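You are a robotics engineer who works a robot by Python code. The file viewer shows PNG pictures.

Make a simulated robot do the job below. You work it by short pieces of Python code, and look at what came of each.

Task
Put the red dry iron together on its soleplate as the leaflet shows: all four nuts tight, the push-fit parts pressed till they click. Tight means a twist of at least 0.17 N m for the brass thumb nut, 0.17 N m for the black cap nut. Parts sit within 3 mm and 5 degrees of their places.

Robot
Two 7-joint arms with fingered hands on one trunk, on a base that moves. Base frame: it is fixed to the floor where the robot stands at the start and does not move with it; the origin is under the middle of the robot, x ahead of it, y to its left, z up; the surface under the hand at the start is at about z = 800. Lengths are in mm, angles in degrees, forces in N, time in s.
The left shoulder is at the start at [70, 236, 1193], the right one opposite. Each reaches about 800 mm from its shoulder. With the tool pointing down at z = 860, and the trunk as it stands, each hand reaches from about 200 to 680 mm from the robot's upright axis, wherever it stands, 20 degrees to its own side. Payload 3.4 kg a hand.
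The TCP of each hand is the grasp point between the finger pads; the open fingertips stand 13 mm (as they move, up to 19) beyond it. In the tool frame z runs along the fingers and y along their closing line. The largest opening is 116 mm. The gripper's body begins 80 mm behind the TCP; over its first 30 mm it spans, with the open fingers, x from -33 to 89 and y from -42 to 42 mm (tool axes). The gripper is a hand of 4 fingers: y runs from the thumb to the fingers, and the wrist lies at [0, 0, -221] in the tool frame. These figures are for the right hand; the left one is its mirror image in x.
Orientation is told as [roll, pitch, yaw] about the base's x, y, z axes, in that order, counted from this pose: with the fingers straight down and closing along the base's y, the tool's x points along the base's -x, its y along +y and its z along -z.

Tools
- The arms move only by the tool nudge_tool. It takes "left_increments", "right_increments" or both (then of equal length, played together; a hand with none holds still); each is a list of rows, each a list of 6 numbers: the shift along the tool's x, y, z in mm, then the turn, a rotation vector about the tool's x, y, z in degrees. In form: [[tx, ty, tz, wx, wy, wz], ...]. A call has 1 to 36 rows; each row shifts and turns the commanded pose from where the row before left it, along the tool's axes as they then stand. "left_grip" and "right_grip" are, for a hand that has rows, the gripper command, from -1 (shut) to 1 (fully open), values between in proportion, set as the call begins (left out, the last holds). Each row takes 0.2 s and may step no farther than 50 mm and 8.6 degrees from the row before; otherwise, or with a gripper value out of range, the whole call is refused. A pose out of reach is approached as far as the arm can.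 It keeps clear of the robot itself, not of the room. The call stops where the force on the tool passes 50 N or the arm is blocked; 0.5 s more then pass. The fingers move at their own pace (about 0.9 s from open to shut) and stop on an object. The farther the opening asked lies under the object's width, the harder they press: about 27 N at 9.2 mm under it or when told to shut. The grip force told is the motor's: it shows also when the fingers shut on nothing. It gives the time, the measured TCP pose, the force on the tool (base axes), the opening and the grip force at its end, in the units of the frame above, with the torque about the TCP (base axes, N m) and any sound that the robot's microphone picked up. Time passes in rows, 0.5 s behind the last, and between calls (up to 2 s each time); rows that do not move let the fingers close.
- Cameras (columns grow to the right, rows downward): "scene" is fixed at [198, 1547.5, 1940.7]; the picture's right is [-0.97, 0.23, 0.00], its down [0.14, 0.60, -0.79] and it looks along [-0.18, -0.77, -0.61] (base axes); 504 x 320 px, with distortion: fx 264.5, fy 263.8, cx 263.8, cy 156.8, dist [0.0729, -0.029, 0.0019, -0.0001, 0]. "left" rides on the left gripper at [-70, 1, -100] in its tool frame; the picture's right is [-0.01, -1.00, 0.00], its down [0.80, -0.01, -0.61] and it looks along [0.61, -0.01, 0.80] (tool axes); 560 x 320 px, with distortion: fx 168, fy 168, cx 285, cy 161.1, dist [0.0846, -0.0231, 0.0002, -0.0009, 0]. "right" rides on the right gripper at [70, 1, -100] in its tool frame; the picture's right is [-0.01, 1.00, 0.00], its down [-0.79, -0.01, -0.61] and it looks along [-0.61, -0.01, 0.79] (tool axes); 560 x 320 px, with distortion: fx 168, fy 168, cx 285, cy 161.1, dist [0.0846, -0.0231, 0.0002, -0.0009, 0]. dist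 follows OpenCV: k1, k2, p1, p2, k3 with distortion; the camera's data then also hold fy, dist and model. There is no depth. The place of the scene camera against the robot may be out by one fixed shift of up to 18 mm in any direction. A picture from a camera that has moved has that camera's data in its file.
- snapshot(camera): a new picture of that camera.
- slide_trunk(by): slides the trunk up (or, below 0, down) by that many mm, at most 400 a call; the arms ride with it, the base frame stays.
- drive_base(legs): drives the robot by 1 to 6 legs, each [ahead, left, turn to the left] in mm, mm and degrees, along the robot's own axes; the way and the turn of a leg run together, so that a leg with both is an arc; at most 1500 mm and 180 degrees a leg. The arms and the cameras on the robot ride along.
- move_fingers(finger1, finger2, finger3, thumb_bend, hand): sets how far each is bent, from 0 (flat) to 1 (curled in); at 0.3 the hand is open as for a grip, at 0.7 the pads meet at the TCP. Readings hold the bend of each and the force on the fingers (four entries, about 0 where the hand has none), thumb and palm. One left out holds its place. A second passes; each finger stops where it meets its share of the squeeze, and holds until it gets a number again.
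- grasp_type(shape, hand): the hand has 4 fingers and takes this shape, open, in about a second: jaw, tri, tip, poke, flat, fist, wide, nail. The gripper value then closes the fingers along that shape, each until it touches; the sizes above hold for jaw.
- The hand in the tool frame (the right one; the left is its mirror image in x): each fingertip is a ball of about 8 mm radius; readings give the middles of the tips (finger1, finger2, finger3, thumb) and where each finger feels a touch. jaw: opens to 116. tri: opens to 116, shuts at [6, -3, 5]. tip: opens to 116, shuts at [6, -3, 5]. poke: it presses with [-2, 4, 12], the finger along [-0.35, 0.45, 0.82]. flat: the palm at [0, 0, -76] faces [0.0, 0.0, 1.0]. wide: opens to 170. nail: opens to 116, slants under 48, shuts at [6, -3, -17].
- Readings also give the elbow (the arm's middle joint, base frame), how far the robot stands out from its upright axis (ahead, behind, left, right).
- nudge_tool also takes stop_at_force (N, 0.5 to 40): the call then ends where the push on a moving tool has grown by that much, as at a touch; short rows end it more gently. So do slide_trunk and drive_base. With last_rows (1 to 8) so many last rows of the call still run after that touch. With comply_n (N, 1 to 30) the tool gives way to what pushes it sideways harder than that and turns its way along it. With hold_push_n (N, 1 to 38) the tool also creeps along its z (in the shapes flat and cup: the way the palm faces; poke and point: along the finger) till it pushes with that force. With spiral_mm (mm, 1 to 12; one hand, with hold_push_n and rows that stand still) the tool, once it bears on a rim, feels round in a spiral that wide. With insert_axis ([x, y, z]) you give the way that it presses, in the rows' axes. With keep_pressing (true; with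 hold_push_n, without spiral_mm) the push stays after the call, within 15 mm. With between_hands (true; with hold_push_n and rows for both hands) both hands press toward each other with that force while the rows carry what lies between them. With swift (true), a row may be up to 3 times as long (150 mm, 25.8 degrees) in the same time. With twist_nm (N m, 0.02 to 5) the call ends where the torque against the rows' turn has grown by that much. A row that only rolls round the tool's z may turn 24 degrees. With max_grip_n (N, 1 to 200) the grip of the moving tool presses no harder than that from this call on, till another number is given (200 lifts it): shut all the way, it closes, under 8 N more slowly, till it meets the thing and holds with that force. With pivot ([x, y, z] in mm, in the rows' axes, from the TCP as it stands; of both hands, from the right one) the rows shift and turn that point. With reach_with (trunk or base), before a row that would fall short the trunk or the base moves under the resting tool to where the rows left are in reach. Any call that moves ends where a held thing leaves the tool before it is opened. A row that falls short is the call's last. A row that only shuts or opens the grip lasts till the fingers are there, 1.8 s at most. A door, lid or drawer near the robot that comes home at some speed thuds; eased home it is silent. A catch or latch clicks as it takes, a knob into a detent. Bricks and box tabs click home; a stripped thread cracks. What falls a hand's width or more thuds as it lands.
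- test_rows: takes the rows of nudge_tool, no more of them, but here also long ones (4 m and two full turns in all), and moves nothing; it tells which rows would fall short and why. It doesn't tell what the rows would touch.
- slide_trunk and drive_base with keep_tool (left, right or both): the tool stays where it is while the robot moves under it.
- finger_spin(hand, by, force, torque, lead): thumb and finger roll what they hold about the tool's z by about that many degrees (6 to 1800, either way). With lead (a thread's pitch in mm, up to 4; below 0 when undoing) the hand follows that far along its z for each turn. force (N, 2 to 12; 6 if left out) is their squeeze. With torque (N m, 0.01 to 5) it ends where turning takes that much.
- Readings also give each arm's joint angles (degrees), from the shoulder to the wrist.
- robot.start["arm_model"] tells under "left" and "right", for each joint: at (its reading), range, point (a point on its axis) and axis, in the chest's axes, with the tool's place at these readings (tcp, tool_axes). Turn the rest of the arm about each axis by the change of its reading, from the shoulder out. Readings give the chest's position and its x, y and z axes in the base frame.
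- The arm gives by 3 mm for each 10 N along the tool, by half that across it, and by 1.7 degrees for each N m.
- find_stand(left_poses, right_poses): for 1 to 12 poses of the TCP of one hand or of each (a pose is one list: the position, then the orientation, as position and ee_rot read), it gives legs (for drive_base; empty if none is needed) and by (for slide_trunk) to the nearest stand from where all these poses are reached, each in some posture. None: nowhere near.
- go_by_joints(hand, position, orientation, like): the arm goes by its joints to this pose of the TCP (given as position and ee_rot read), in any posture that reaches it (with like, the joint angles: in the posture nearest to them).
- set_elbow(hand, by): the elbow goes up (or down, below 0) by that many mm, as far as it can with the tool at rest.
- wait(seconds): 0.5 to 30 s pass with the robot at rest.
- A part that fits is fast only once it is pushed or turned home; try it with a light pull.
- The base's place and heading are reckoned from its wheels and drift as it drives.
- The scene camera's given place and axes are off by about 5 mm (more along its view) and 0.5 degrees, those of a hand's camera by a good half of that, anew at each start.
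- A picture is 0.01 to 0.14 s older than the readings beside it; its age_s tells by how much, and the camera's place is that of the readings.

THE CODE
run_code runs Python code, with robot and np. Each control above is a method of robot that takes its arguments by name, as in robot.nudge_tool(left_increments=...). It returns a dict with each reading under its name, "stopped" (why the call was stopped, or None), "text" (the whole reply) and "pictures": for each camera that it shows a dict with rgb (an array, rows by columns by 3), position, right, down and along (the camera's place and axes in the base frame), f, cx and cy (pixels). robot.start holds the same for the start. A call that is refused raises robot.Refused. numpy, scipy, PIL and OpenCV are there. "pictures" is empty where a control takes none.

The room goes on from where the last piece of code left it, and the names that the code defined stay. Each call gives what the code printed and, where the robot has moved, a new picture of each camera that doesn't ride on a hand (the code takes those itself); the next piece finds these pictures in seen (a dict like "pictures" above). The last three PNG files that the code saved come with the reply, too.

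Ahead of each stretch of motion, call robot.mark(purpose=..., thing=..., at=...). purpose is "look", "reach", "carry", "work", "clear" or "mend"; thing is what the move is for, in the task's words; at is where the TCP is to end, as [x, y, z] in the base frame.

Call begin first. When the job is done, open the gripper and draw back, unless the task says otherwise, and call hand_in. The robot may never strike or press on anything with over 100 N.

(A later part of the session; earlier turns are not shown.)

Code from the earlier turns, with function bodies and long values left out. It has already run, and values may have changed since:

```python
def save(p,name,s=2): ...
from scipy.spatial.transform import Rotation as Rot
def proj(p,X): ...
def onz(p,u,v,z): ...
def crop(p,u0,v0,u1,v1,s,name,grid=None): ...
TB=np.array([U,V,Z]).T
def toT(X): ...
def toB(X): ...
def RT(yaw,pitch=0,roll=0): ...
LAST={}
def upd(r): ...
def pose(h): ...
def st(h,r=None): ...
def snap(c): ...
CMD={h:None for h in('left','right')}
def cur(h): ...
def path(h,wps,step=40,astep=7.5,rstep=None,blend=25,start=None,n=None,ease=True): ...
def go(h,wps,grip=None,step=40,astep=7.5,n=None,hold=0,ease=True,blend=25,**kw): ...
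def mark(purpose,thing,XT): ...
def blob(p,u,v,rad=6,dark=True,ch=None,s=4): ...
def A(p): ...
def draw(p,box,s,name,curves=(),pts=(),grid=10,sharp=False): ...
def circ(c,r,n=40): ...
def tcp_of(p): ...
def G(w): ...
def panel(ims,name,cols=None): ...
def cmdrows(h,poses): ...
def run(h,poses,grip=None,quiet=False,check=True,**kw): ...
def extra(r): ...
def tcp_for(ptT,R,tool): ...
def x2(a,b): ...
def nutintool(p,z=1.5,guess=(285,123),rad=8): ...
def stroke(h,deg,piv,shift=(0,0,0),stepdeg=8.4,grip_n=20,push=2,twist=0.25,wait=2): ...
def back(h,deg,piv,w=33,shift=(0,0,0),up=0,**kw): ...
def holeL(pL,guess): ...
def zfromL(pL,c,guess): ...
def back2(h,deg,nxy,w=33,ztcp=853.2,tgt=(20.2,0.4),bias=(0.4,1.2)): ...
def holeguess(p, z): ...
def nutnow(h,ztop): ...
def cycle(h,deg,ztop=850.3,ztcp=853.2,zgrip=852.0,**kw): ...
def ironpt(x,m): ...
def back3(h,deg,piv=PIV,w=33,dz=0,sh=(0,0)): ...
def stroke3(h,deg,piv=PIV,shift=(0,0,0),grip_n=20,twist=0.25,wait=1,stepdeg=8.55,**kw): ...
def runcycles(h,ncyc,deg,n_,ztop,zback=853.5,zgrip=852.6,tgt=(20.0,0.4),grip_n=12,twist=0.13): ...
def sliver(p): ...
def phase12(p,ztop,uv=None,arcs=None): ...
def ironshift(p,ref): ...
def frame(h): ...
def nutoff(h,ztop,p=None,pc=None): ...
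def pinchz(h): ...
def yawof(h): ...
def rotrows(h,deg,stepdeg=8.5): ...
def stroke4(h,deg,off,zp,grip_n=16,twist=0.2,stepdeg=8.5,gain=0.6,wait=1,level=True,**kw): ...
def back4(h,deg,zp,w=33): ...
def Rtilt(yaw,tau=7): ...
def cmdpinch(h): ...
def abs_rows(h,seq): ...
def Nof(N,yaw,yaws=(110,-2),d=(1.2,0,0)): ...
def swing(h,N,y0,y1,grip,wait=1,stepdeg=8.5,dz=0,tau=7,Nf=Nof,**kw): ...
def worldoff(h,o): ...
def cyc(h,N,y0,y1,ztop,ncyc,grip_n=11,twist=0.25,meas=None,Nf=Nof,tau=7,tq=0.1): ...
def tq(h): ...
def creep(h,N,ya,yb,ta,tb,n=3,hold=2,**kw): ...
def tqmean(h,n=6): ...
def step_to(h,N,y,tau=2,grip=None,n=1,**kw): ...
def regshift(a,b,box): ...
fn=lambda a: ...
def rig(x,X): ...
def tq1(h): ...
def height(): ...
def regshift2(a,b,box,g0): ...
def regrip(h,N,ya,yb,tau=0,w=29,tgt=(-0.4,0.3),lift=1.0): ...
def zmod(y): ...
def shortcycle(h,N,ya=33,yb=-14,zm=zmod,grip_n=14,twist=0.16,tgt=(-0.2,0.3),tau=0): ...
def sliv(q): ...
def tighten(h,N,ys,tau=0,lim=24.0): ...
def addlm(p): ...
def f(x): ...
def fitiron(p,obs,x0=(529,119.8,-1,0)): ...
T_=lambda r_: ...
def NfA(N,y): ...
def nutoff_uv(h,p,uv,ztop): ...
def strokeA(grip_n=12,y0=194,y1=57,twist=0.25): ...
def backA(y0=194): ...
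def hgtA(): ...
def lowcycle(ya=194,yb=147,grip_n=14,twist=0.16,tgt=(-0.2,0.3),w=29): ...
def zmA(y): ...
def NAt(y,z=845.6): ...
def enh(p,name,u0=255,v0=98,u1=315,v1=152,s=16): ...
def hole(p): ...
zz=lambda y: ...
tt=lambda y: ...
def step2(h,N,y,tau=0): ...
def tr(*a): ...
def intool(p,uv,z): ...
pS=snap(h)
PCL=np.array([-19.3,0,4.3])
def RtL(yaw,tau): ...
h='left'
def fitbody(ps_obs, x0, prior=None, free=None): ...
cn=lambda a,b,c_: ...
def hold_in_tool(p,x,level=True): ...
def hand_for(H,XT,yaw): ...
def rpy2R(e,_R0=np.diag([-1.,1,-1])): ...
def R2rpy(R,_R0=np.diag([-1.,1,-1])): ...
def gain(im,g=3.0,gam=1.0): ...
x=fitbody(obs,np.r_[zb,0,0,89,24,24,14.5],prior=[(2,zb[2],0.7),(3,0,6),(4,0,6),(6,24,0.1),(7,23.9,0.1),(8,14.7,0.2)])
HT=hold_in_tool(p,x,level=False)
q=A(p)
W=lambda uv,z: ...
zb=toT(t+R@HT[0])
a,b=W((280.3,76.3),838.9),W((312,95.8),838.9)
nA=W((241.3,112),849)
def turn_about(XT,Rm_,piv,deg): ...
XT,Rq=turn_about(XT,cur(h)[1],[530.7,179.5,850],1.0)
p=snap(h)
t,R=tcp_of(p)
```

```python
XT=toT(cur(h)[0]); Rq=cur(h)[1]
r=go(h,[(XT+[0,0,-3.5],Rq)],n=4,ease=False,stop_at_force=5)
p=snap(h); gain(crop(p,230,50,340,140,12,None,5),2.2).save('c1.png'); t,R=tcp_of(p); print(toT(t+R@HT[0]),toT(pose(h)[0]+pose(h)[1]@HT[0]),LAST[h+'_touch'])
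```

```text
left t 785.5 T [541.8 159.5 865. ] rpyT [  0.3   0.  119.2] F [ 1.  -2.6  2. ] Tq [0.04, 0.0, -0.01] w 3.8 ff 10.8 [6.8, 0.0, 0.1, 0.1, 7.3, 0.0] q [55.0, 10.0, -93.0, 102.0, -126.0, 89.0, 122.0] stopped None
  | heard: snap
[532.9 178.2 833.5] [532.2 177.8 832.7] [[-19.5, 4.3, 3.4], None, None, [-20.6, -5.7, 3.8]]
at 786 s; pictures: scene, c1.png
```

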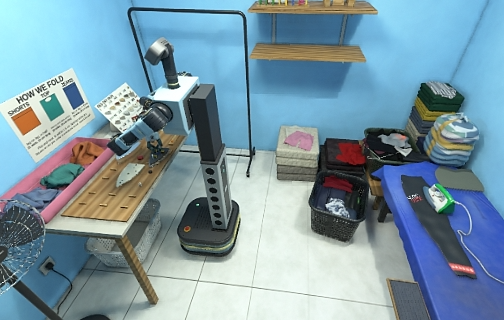

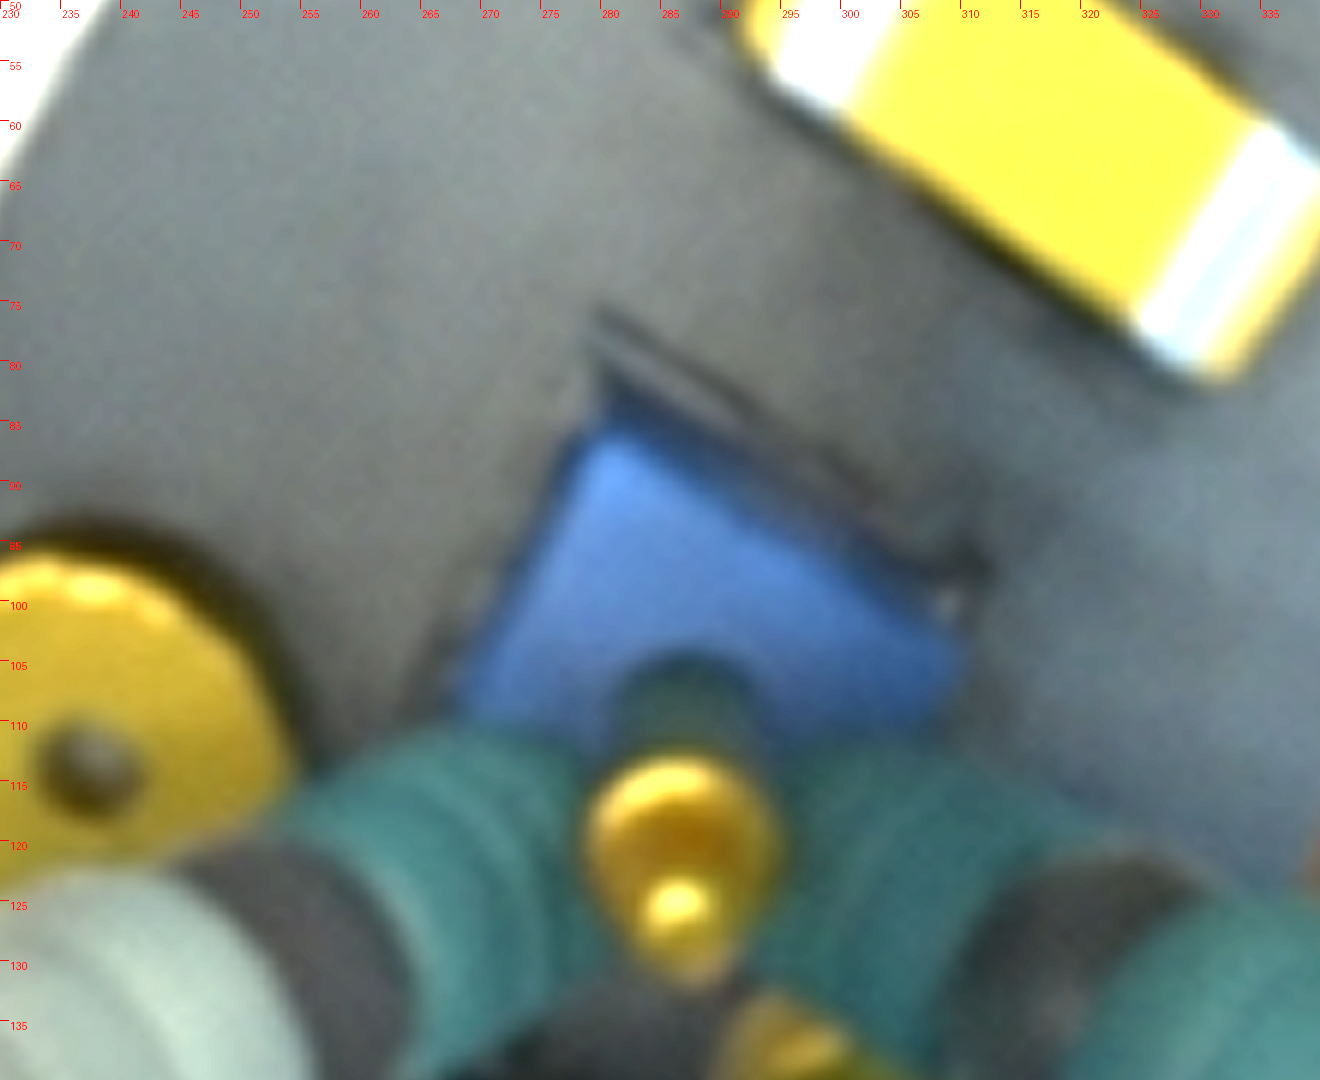

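```python
XT=toT(cur(h)[0])
r=go(h,[(XT+[0,0,2.8],Rq)],n=2,hold=2,ease=False); Fm=toT(LAST[h+'_mean force']); print('pull',Fm)
assert Fm[2]<-0.9
mark('clear','blue thermostat',XT+[0,0,45])
r=run(h,[cur(h)]+path(h,[(XT+[0,0,45],Rq,16)]),grip=G(26))
pTf=snap(h)
Rt=RT(90); Xt=tcp_for([510.6,465.4,868],Rt,PCL)
mark('reach','white spacer',Xt-[0,0,39])
r=go(h,[(np.array([545,300,908.]),RT(102)),(Xt,Rt)],grip=G(26))
p=snap(h); pSL=p; save(pTf,'c2.png',3); panel([crop(p,255,70,315,130,14,None,5),crop(pS,257,70,317,130,14,None,5)],'c1.png',2)
```

```text
left t 786.5 T [540.5 158.7 866.6] rpyT [  0.2   0.1 119.2] F [ 2.7 -1.3 -3.5] Tq [-0.11, -0.05, -0.01] w 3.4 ff 11.9 [9.4, 0.0, 0.0, 0.0, 10.2, 0.0] q [55.0, 10.0, -93.0, 102.0, -126.0, 89.0, 123.0] stopped None
pull [ 2.4 -1.9 -3.4]
left t 789.7 T [540.2 160.9 907.7] rpyT [  0.3   0.  119.2] F [-0.1  0.4  0. ] Tq [0.0, -0.03, 0.01] w 27.1 ff 0.0 [0.1, 0.0, 0.1, 0.0, 0.0, 0.1] q [58.0, 10.0, -89.0, 106.0, -122.0, 94.0, 124.0] stopped None
left t 792.5 T [511.6 447.1 875.3] rpyT [ 0.   0.1 89.9] F [-1.3 -0.  -0.9] Tq [0.04, 0.04, 0.01] w 26.7 ff 0.1 [0.0, 0.0, 0.1, 0.1, 0.0, 0.0] q [55.0, 74.0, -96.0, 138.0, -127.0, 72.0, 70.0] stopped None
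at 792 s; pictures: scene, c2.png, c1.png
```

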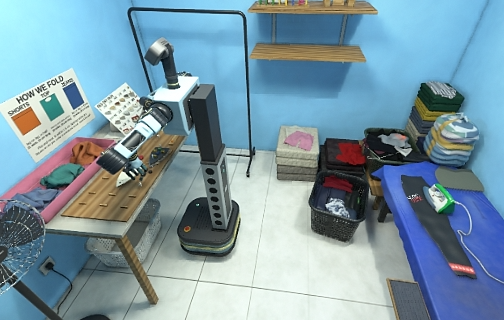

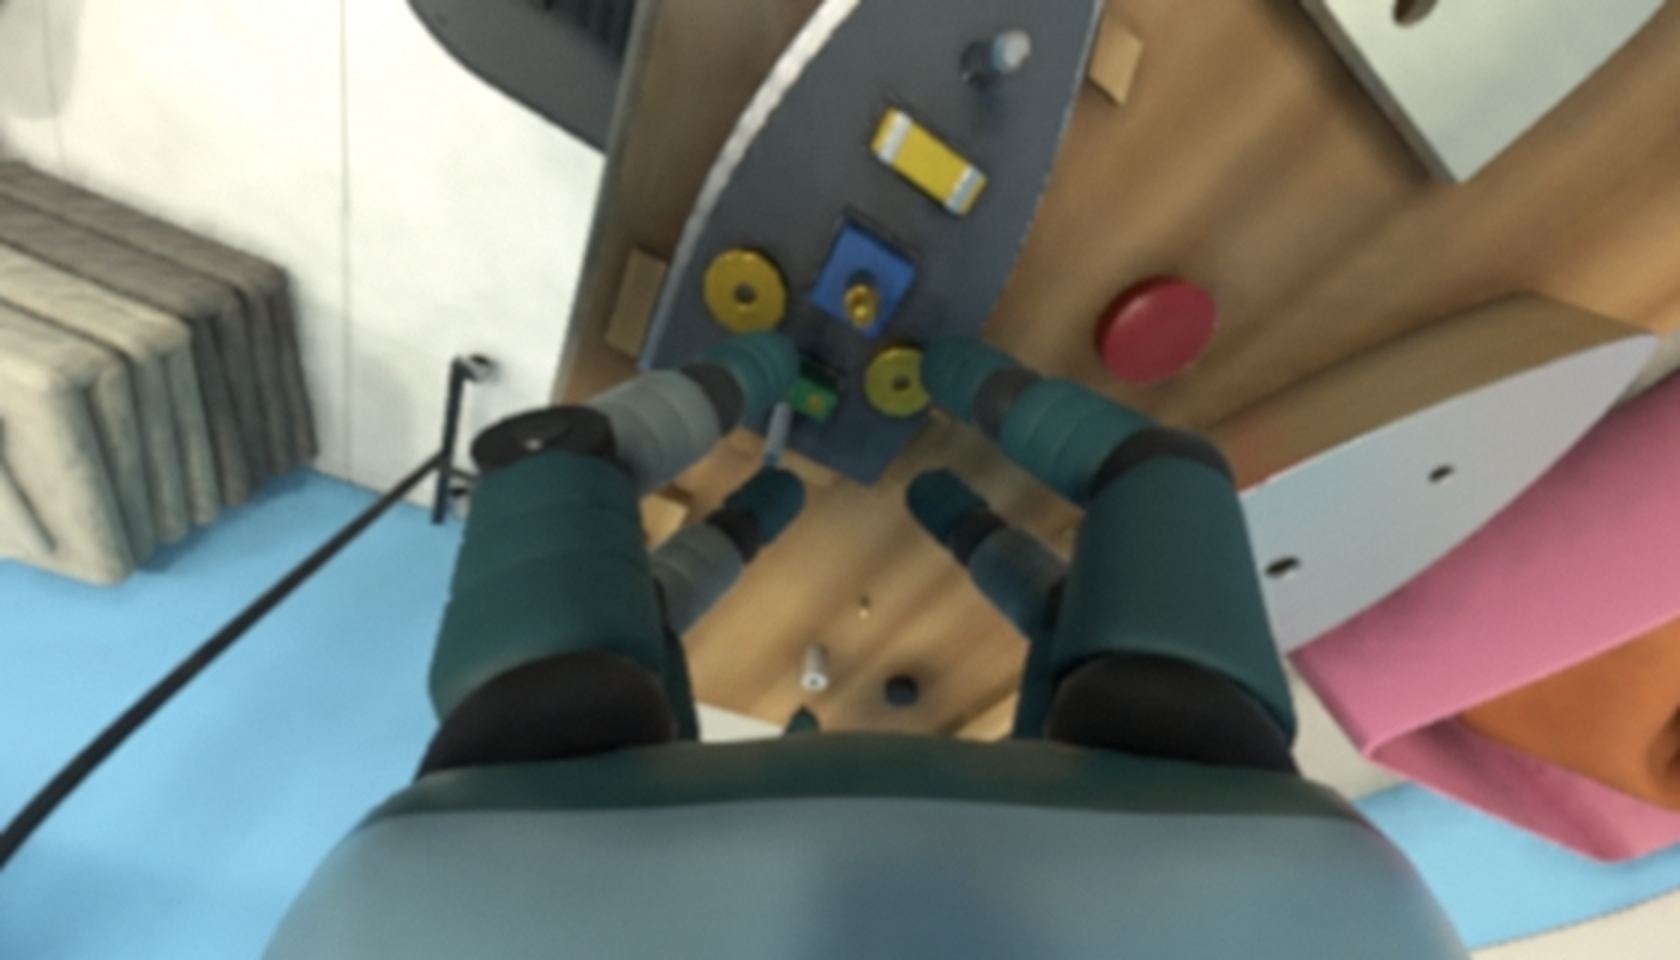

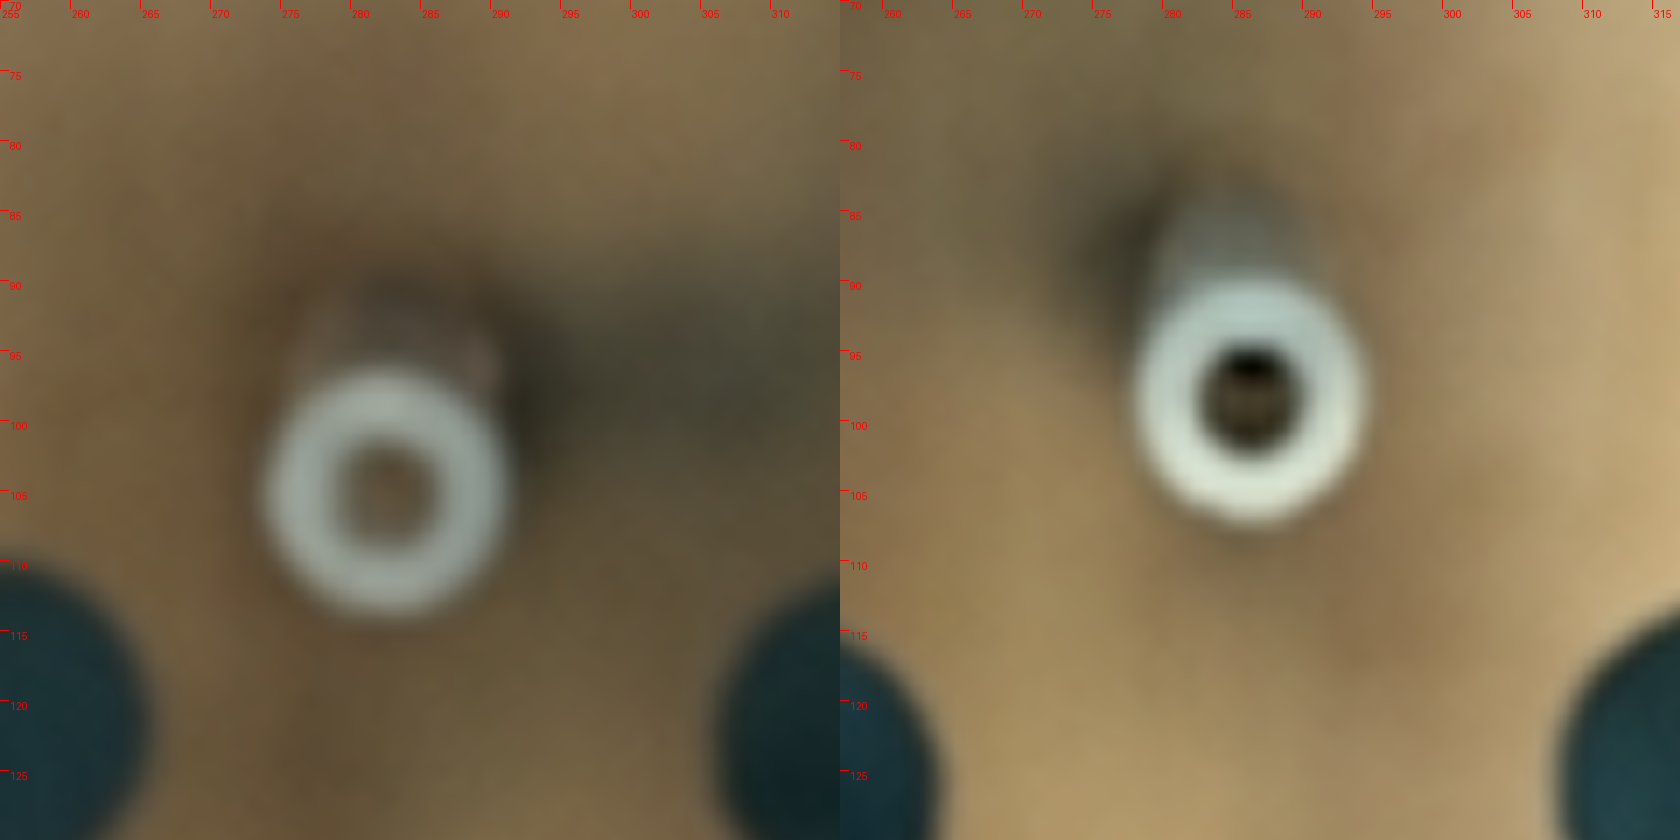

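```python
pS=snap('right')
PV={'left':intool(pSL,(285.7,122),4.5),'right':intool(pS,(286.1,126),4.5)}; print(PV)
def run2(pl_,pr_,gl=None,gr=None,**kw):
    n=max(len(pl_),len(pr_)); pl_=pl_+[pl_[-1]]*(n-len(pl_)); pr_=pr_+[pr_[-1]]*(n-len(pr_))
    args={'left_increments':cmdrows('left',pl_),'right_increments':cmdrows('right',pr_)}
    tx=robot.test_rows(**args)['text']
    if not tx.startswith('every row is in reach'): raise RuntimeError(tx)
    if gl is not None: args['left_grip']=float(gl)
    if gr is not None: args['right_grip']=float(gr)
    r=upd(robot.nudge_tool(**args,**kw)); special=any(k in kw for k in('hold_push_n','comply_n','spiral_mm'))
    for hh,ps_ in (('left',pl_),('right',pr_)): CMD[hh]=None if (r['stopped'] or special) else ps_[-1]; st(hh)
    extra(r); return r
pths={}
for hh,pp,g in (('left',pSL,(282.5,105.2)),('right',pS,(286.4,98.5))):
    uv=blob(pp,*g,6); X=toT(onz(A(pp),*uv,835)); t,R=tcp_of(pp); d=np.r_[X[:2],829.3]-toT(t+R@PV[hh]); print(hh,uv,X,d)
    XT=toT(cur(hh)[0]); pths[hh]=path(hh,[(XT+[d[0],d[1],d[2]+22],cur(hh)[1]),(XT+d,cur(hh)[1],10)],n=7)
mark('reach','white spacers',toT(pths['right'][-1][0]))
r=run2(pths['left'],pths['right'])
pl=snap('left'); pr=snap('right'); panel([gain(crop(x_,250,95,320,150,12,None,5),1.3) for x_ in (pl,pr)],'c1.png',2)
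```

```text
{'left': array([-17.9,   0.8,   4.5]), 'right': array([18.1,  1.1,  4.5])}
left (282.73081336472535, 105.26424073025676) [509.1 464.1 835. ] [ -2.5  -1.5 -42.3]
right (286.13704554881485, 98.05520795508949) [626.5 -45.7 835. ] [ -0.3  -2.6 -54.5]
left t 794.3 T [507.6 444.7 829.8] rpyT [ 0.   0.1 89.9] F [-0.   0.1  0.6] Tq [0.01, 0.0, -0.01] w 26.7 ff 0.0 [0.0, 0.1, 0.1, 0.1, 0.0, 0.0] q [54.0, 70.0, -102.0, 131.0, -133.0, 66.0, 72.0] stopped None
right t 794.3 T [629.6 -28.1 832.8] rpyT [ 0.1 -0.1 89.7] F [ 0.  -0.1  0.2] Tq [0.02, 0.04, -0.01] w 28.3 ff 0.0 [0.1, 0.0, 0.0, 0.1, 0.0, 0.1] q [54.0, 58.0, -87.0, 109.0, -118.0, 70.0, 55.0] stopped None
at 794 s; pictures: scene, c1.png
```

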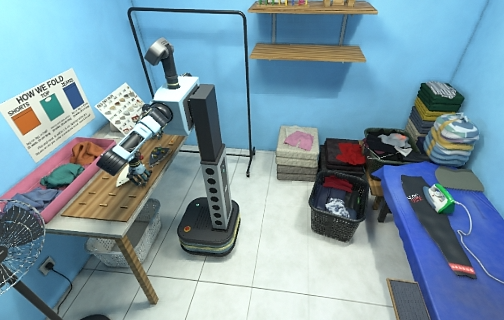

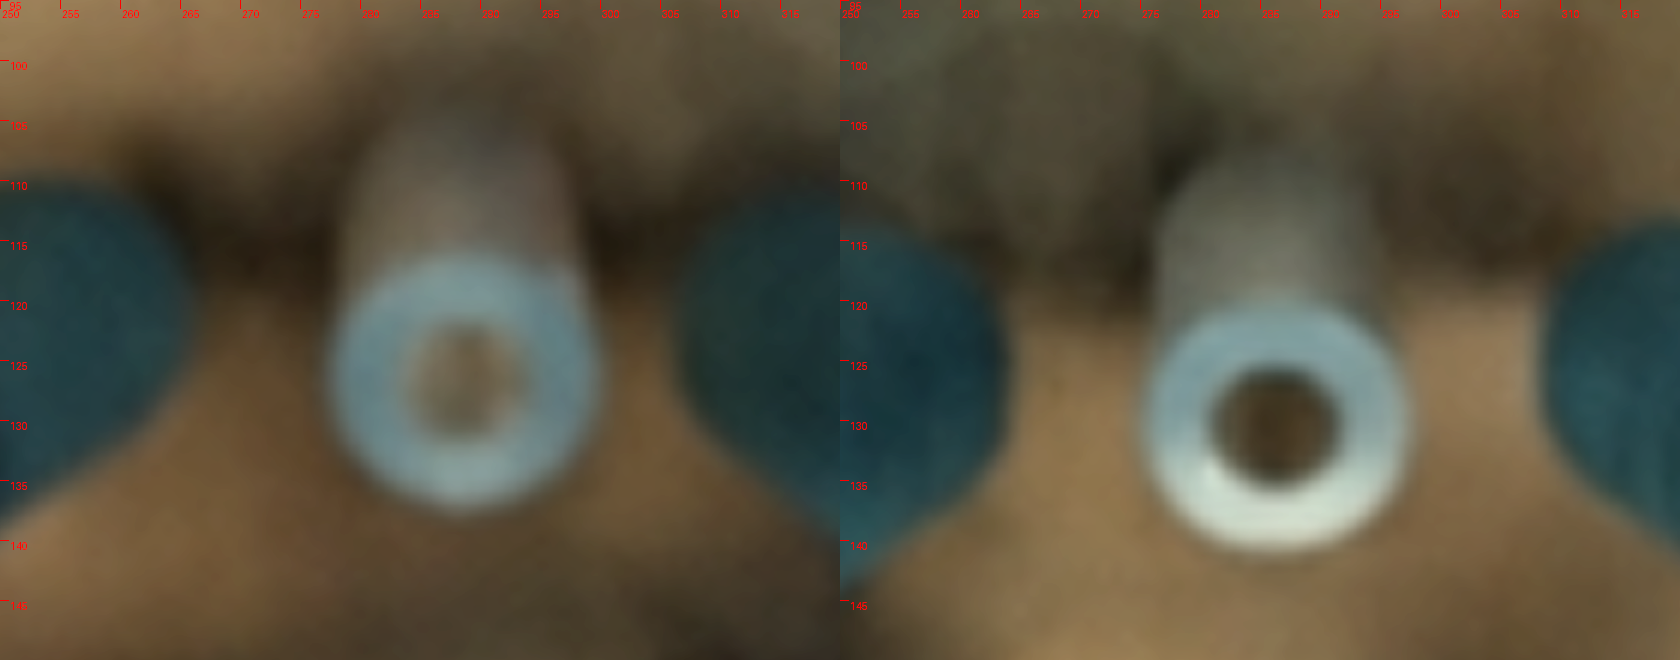

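```python
cl=cur('left'); cr=cur('right'); cl=(cl[0]+toB([1.4,0,1.0]),cl[1])
r=run2([cl]*3,[cr]*3,gl=-1,gr=-1,max_grip_n=9)
pl0=snap('left'); pr0=snap('right')
mark('carry','white spacers',toT(cr[0])+[0,0,45])
r=run2(path('left',[(toT(cl[0])+[0,0,45],cl[1])],n=7),path('right',[(toT(cr[0])+[0,0,45],cr[1])],n=7))
pl=snap('left'); pr=snap('right'); panel([gain(crop(x_,260,95,312,150,9,None,5),1.2) for x_ in (pl0,pl,pr0,pr)],'c1.png',4)
print(LAST['left_touch'],LAST['right_touch'])
```

```text
left t 795.5 T [508.9 444.8 831.8] rpyT [ 0.   0.1 89.9] F [ 0.2 -0.8 -0.2] Tq [-0.01, 0.02, 0.01] w 5.0 ff 5.9 [0.7, 0.0, 0.0, 0.0, 0.8, 0.0] q [54.0, 70.0, -102.0, 131.0, -132.0, 67.0, 72.0] stopped None
right t 795.5 T [629.4 -28.3 832.8] rpyT [ 0.1 -0.1 89.7] F [-1.3 -0.3  0. ] Tq [-0.01, 0.01, -0.02] w 9.7 ff 0.0 [0.4, 0.0, 0.0, 0.0, 0.0, 0.1] q [54.0, 58.0, -87.0, 109.0, -118.0, 70.0, 55.0] stopped None
left t 797.6 T [510.7 443.3 875.7] rpyT [ 0.   0.1 89.9] F [ 0.1  0.1 -0.2] Tq [0.0, -0.03, 0.0] w 5.5 ff 8.8 [8.5, 0.0, 0.0, 0.0, 8.3, 0.0] q [57.0, 74.0, -98.0, 138.0, -127.0, 72.0, 71.0] stopped None
right t 797.6 T [628.1 -26.7 878.8] rpyT [ 0.1 -0.1 89.7] F [-0.4 -0.8 -0.4] Tq [0.03, 0.0, -0.02] w 7.6 ff 8.1 [6.8, 0.0, 0.1, 0.0, 7.0, 0.0] q [57.0, 62.0, -84.0, 115.0, -114.0, 76.0, 55.0] stopped None
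[[-17.4, 7.7, 5.2], None, None, [-19.5, -6.6, 4.1]] [[17.9, 6.4, 4.4], None, None, [19.1, -5.9, 3.6]]
at 798 s; pictures: scene, c1.png
```

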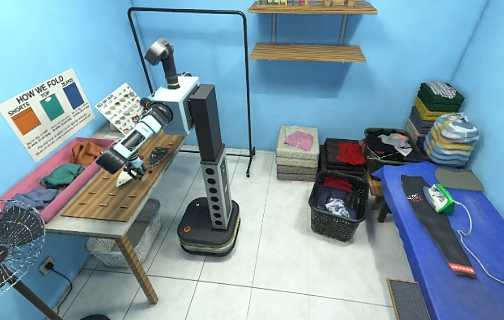

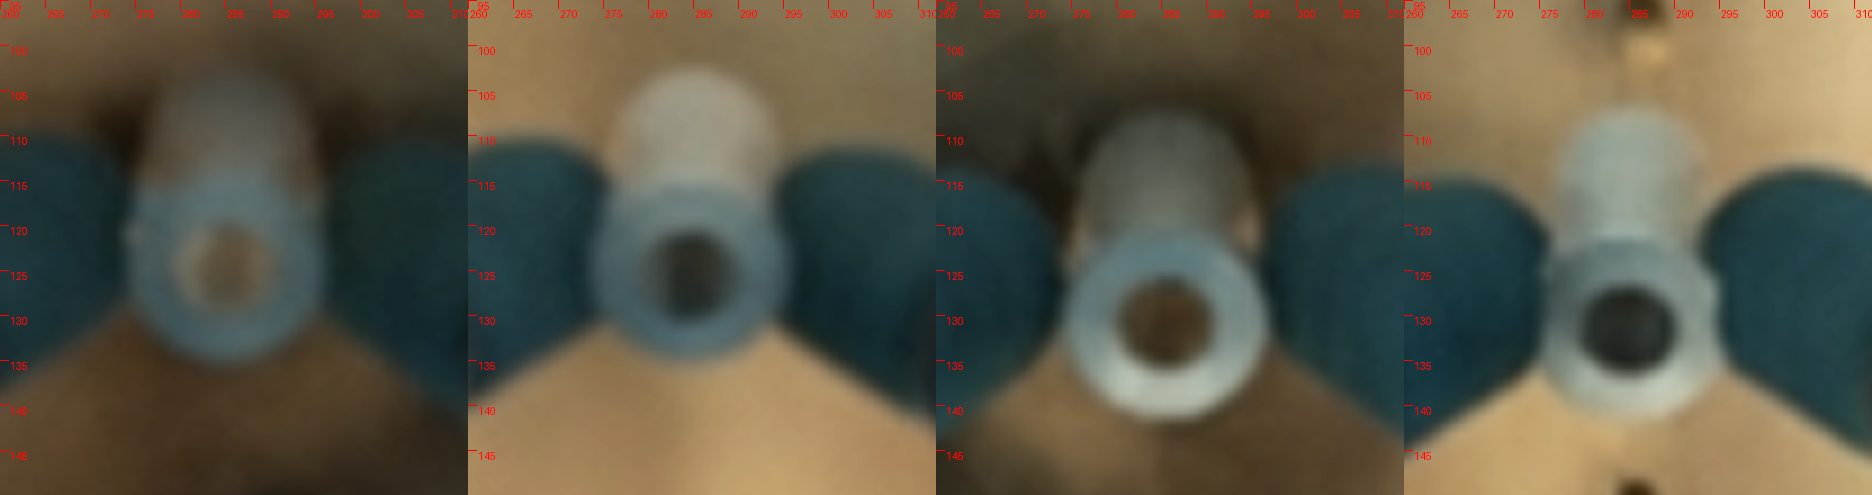

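```python
def spacer_in_tool(p,top,front,zt,sgn):
    a=intool(p,top,zt); b=intool(p,front,zt+23); b[0]-=7*sgn; return a,b
SPR=spacer_in_tool(pr,(285,131.6),(285.3,106.6),-2.2,1); SPL=spacer_in_tool(pl,(284.6,125.3),(285,102.3),-2.8,-1); print(SPR,SPL)
h='right'; Rs=RT(90); Xs=tcp_for([531.7,236,899],Rs,SPR[1])
mark('carry','white spacer',Xs-[0,0,64])
r=go(h,[(np.array([600,60,925.]),Rs),(Xs,Rs)])
p=snap(h); save(p,'pR.png',3); gain(crop(p,255,60,315,150,12,None,5),1.5).save('c1.png')
```

```text
(array([17.6,  0.3, -2.2]), array([18. ,  0.6, 20.8])) (array([-19. ,   1.5,  -2.8]), array([-18.8,   1.4,  20.2]))
right t 800.0 T [534.1 251.5 920.7] rpyT [ 0.1  0.  89.8] F [-0.1 -0.1 -0.1] Tq [-0.01, 0.03, 0.01] w 7.2 ff 4.0 [4.4, 0.1, 0.1, 0.0, 4.4, 0.0] q [58.0, 12.0, -88.0, 111.0, -121.0, 96.0, 97.0] stopped None
at 800 s; pictures: scene, pR.png, c1.png
```

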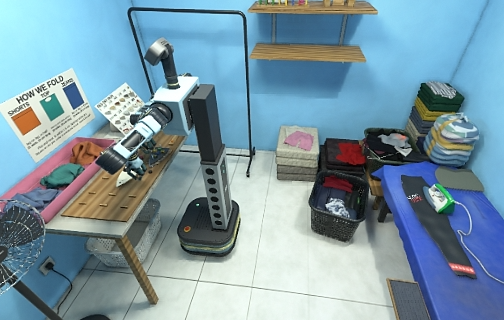

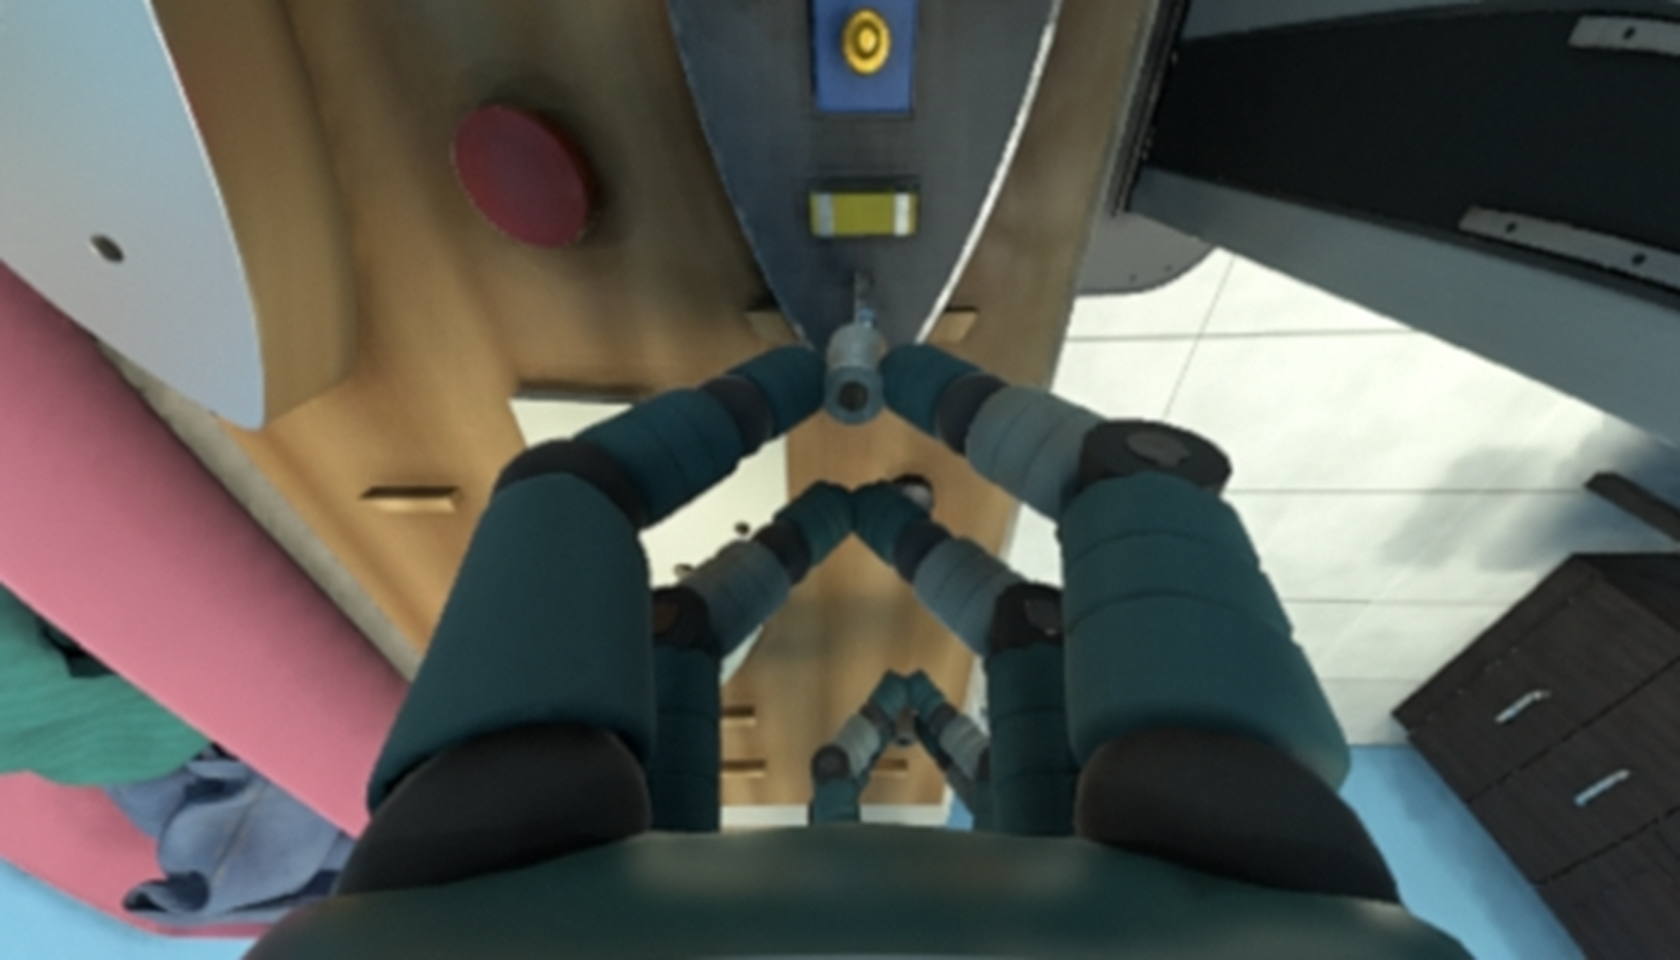

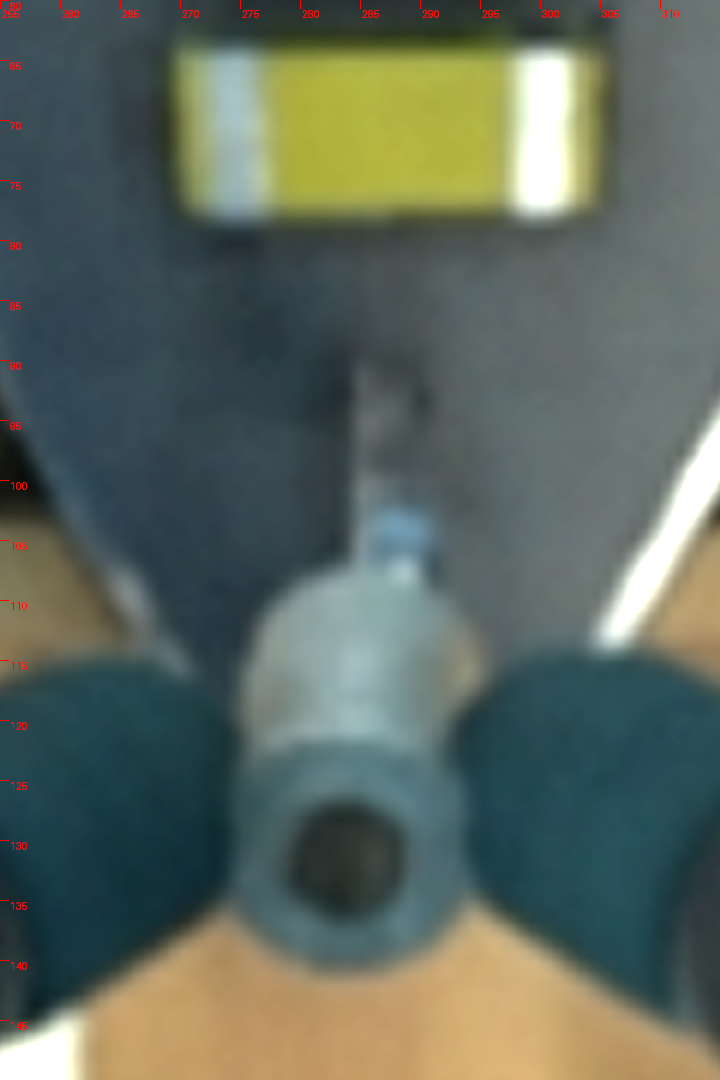

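```python
q=A(p); t,R=tcp_of(p); W=lambda uv,z: toT(onz(q,*uv,z))
yc=np.array([W(uv,853) for uv in ((269.3,63.6),(305.8,63.8),(305,77.7),(270.3,78))]); print('yellow',yc.mean(0),np.linalg.norm(yc[0]-yc[1]))
sh=W((288.6,14),868); print('shaft',sh)
print('stud base',W((287.4,92.5),835),'tip?',W((288,109.5),878.8),'band',W((288,104),871))
SPR=spacer_in_tool(p,(283.8,131.5),(285.2,107),-2.2,1); print(SPR,toT(t+R@SPR[0]),toT(t+R@SPR[1]))
pl=snap('left'); ql=A(pl); uv=proj(ql,toB([531.5,236,885])); print(uv); gain(crop(pl,uv[0]-25,uv[1]-25,uv[0]+25,uv[1]+25,16,None,5),1.6).save('c1.png')
```

```text
yellow [529.7 213.7 853. ] 31.107565661813105
shaft [529.1 178.5 868. ]
stud base [529.7 236.2 835. ] tip? [529.7 237.8 878.8] band [529.6 235.8 871. ]
(array([17.6, -0.4, -2.2]), array([17.7,  0.5, 20.8])) [533.  234.4 925.1] [532.  234.3 902.1]
[299.2 275.9]
at 800 s; pictures: c1.png
```

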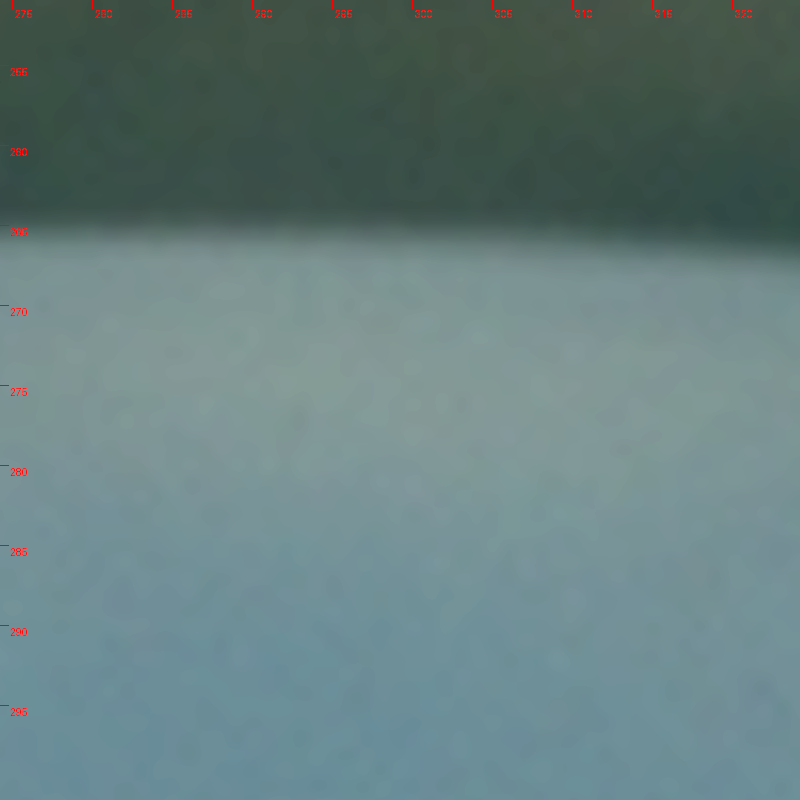

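```python
XT=toT(cur(h)[0]); Rq=cur(h)[1]
r=go(h,[(XT+[-2.0,1.8,-6],Rq),(XT+[-2.0,1.8,-17],Rq,7)])
p=snap(h); gain(crop(p,255,60,315,150,12,None,5),1.6).save('c1.png')
```

```text
right t 801.0 T [531.3 255.1 904.1] rpyT [ 0.1 -0.1 89.8] F [-1.  -0.7  0.6] Tq [-0.03, 0.01, 0.01] w 7.0 ff 4.1 [3.1, 0.0, 0.0, 0.0, 3.2, 0.1] q [57.0, 12.0, -90.0, 109.0, -123.0, 94.0, 96.0] stopped None
at 801 s; pictures: scene, c1.png
```

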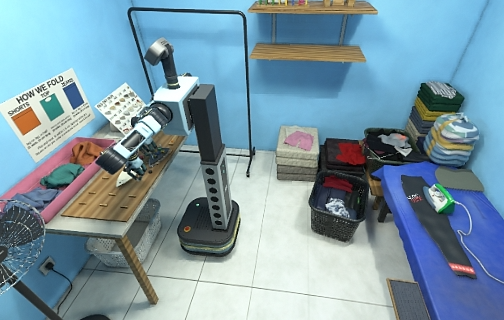

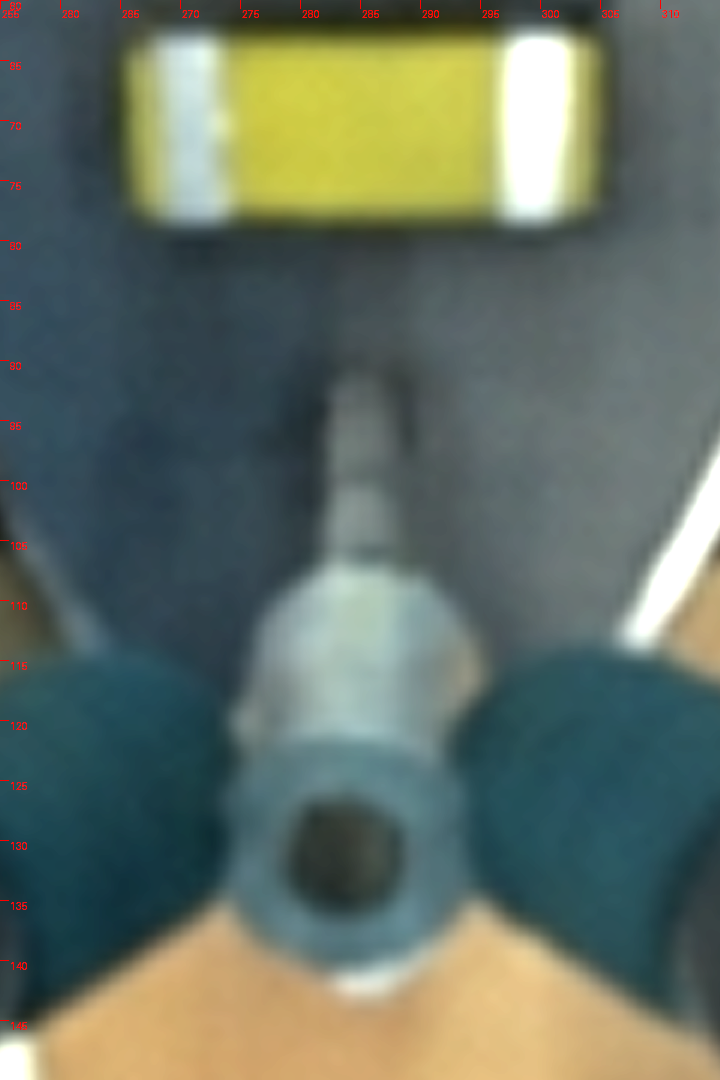

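```python
q=A(p); t,R=tcp_of(p); W=lambda uv,z: toT(onz(q,*uv,z))
yc=np.array([W(uv,853) for uv in ((265,62.9),(305.5,62.9),(304.6,78),(266.2,78.3))]); print('yellow',yc.mean(0),np.linalg.norm(yc[0]-yc[1]))
print('stud base front',W((285.2,90.7),835),'mid',W((285.2,102),858))
SPR=spacer_in_tool(p,(283.8,131.2),(285.2,106.8),-2.2,1); print(SPR,toT(t+R@SPR[0]),toT(t+R@SPR[1]))
b=toT(t+R@SPR[1]); tp=toT(t+R@SPR[0])
draw(q,np.array([255,80,315,150]),13,'c1.png',curves=[circ(b,7),circ(tp,7),circ(tp,3.4)]+[circ(np.r_[yc.mean(0)[:2]+[0.3,23.3],z],3) for z in (835,860)],grid=5)
```

```text
yellow [528.8 213.1 853. ] 30.433544908211342
stud base front [529.1 232.2 835. ] mid [529.2 234.9 858. ]
(array([17.9, -0.4, -2.2]), array([17.9,  0.5, 20.8])) [530.2 237.  905.7] [529.2 237.  882.7]
at 801 s; pictures: c1.png
```

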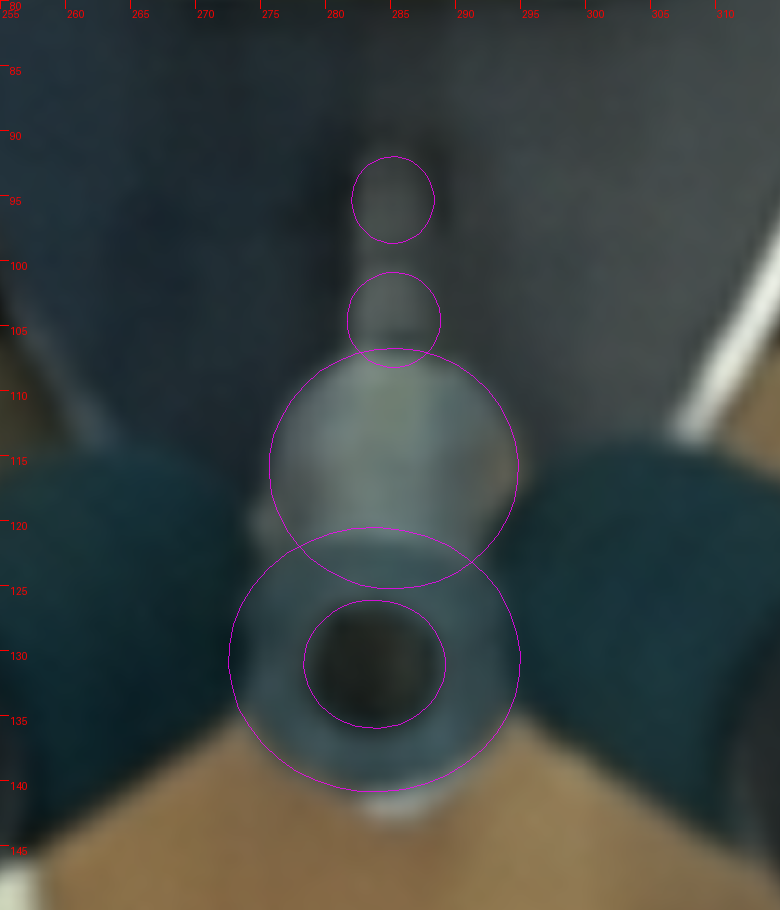

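```python
XT=toT(cur(h)[0])
r=go(h,[(XT+[0,-0.8,-2],Rq),(XT+[0.2,-0.8,-14],Rq)],n=6,ease=False,stop_at_force=2,blend=1)
p2=snap(h); panel([gain(crop(x_,255,85,315,150,12,None,5),1.6) for x_ in (p,p2)],'c1.png',2)
```

```text
right t 802.7 T [531.5 254.9 888.6] rpyT [ 0.1 -0.1 89.8] F [-0.8 -0.2 -0.6] Tq [0.0, 0.02, 0.0] w 7.0 ff 4.0 [3.3, 0.1, 0.0, 0.0, 3.2, 0.1] q [56.0, 12.0, -91.0, 108.0, -124.0, 92.0, 96.0] stopped None
at 803 s; pictures: scene, c1.png
```

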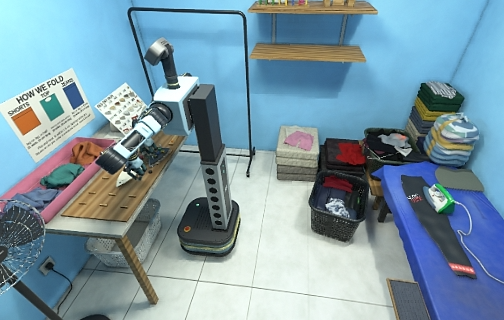

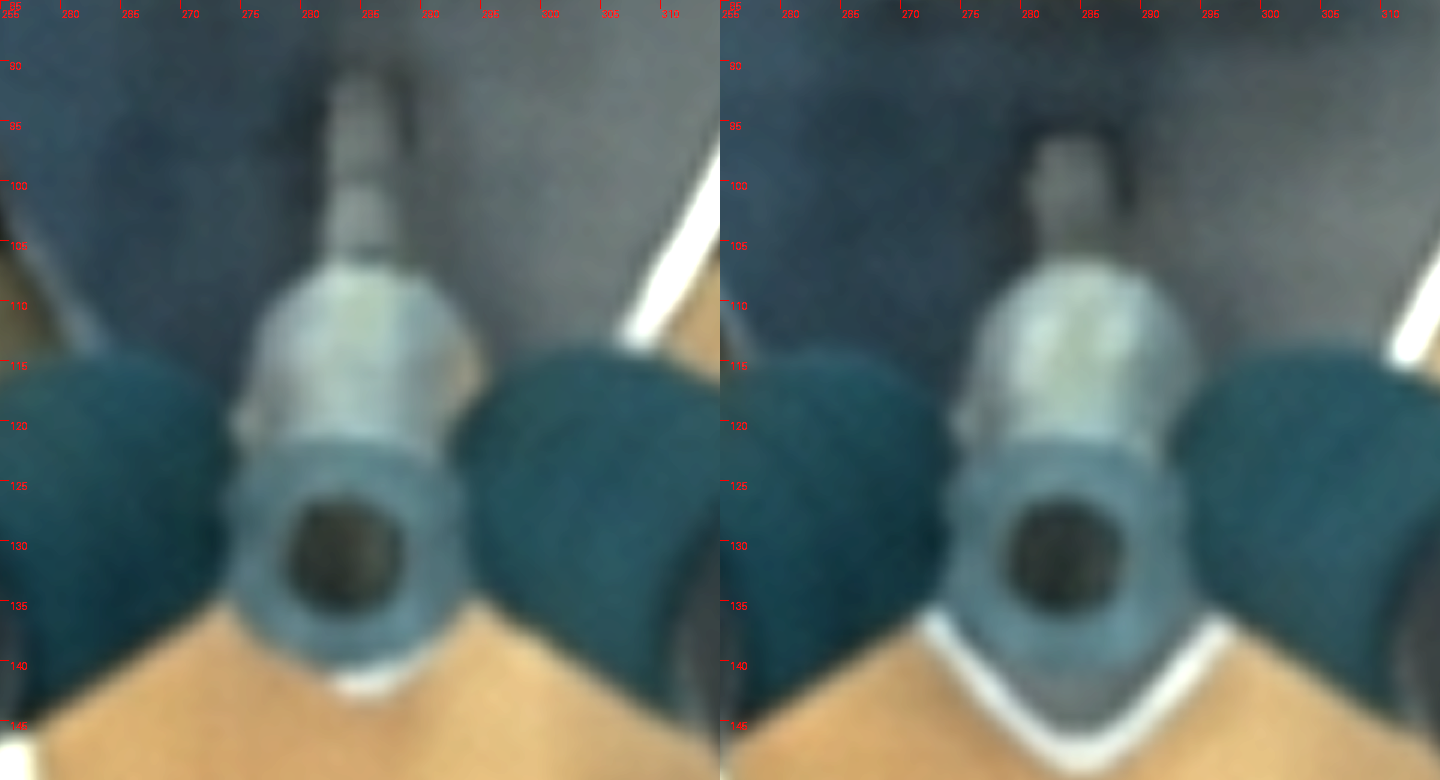

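```python
XT=toT(cur(h)[0])
r=go(h,[(XT+[0.4,-0.3,-35],Rq)],n=9,ease=False,stop_at_force=3)
p2=snap(h); gain(crop(p2,235,65,335,160,10,None,5),1.6).save('c1.png')
```

```text
right t 804.9 T [528.6 254.2 856.1] rpyT [ 0.1 -0.1 89.9] F [ 0.2 -0.3  3. ] Tq [-0.02, -0.02, 0.0] w 7.0 ff 4.9 [3.0, 0.0, 0.0, 0.0, 3.7, 0.1] q [54.0, 11.0, -94.0, 104.0, -127.0, 88.0, 94.0] stopped None
at 805 s; pictures: scene, c1.png
```

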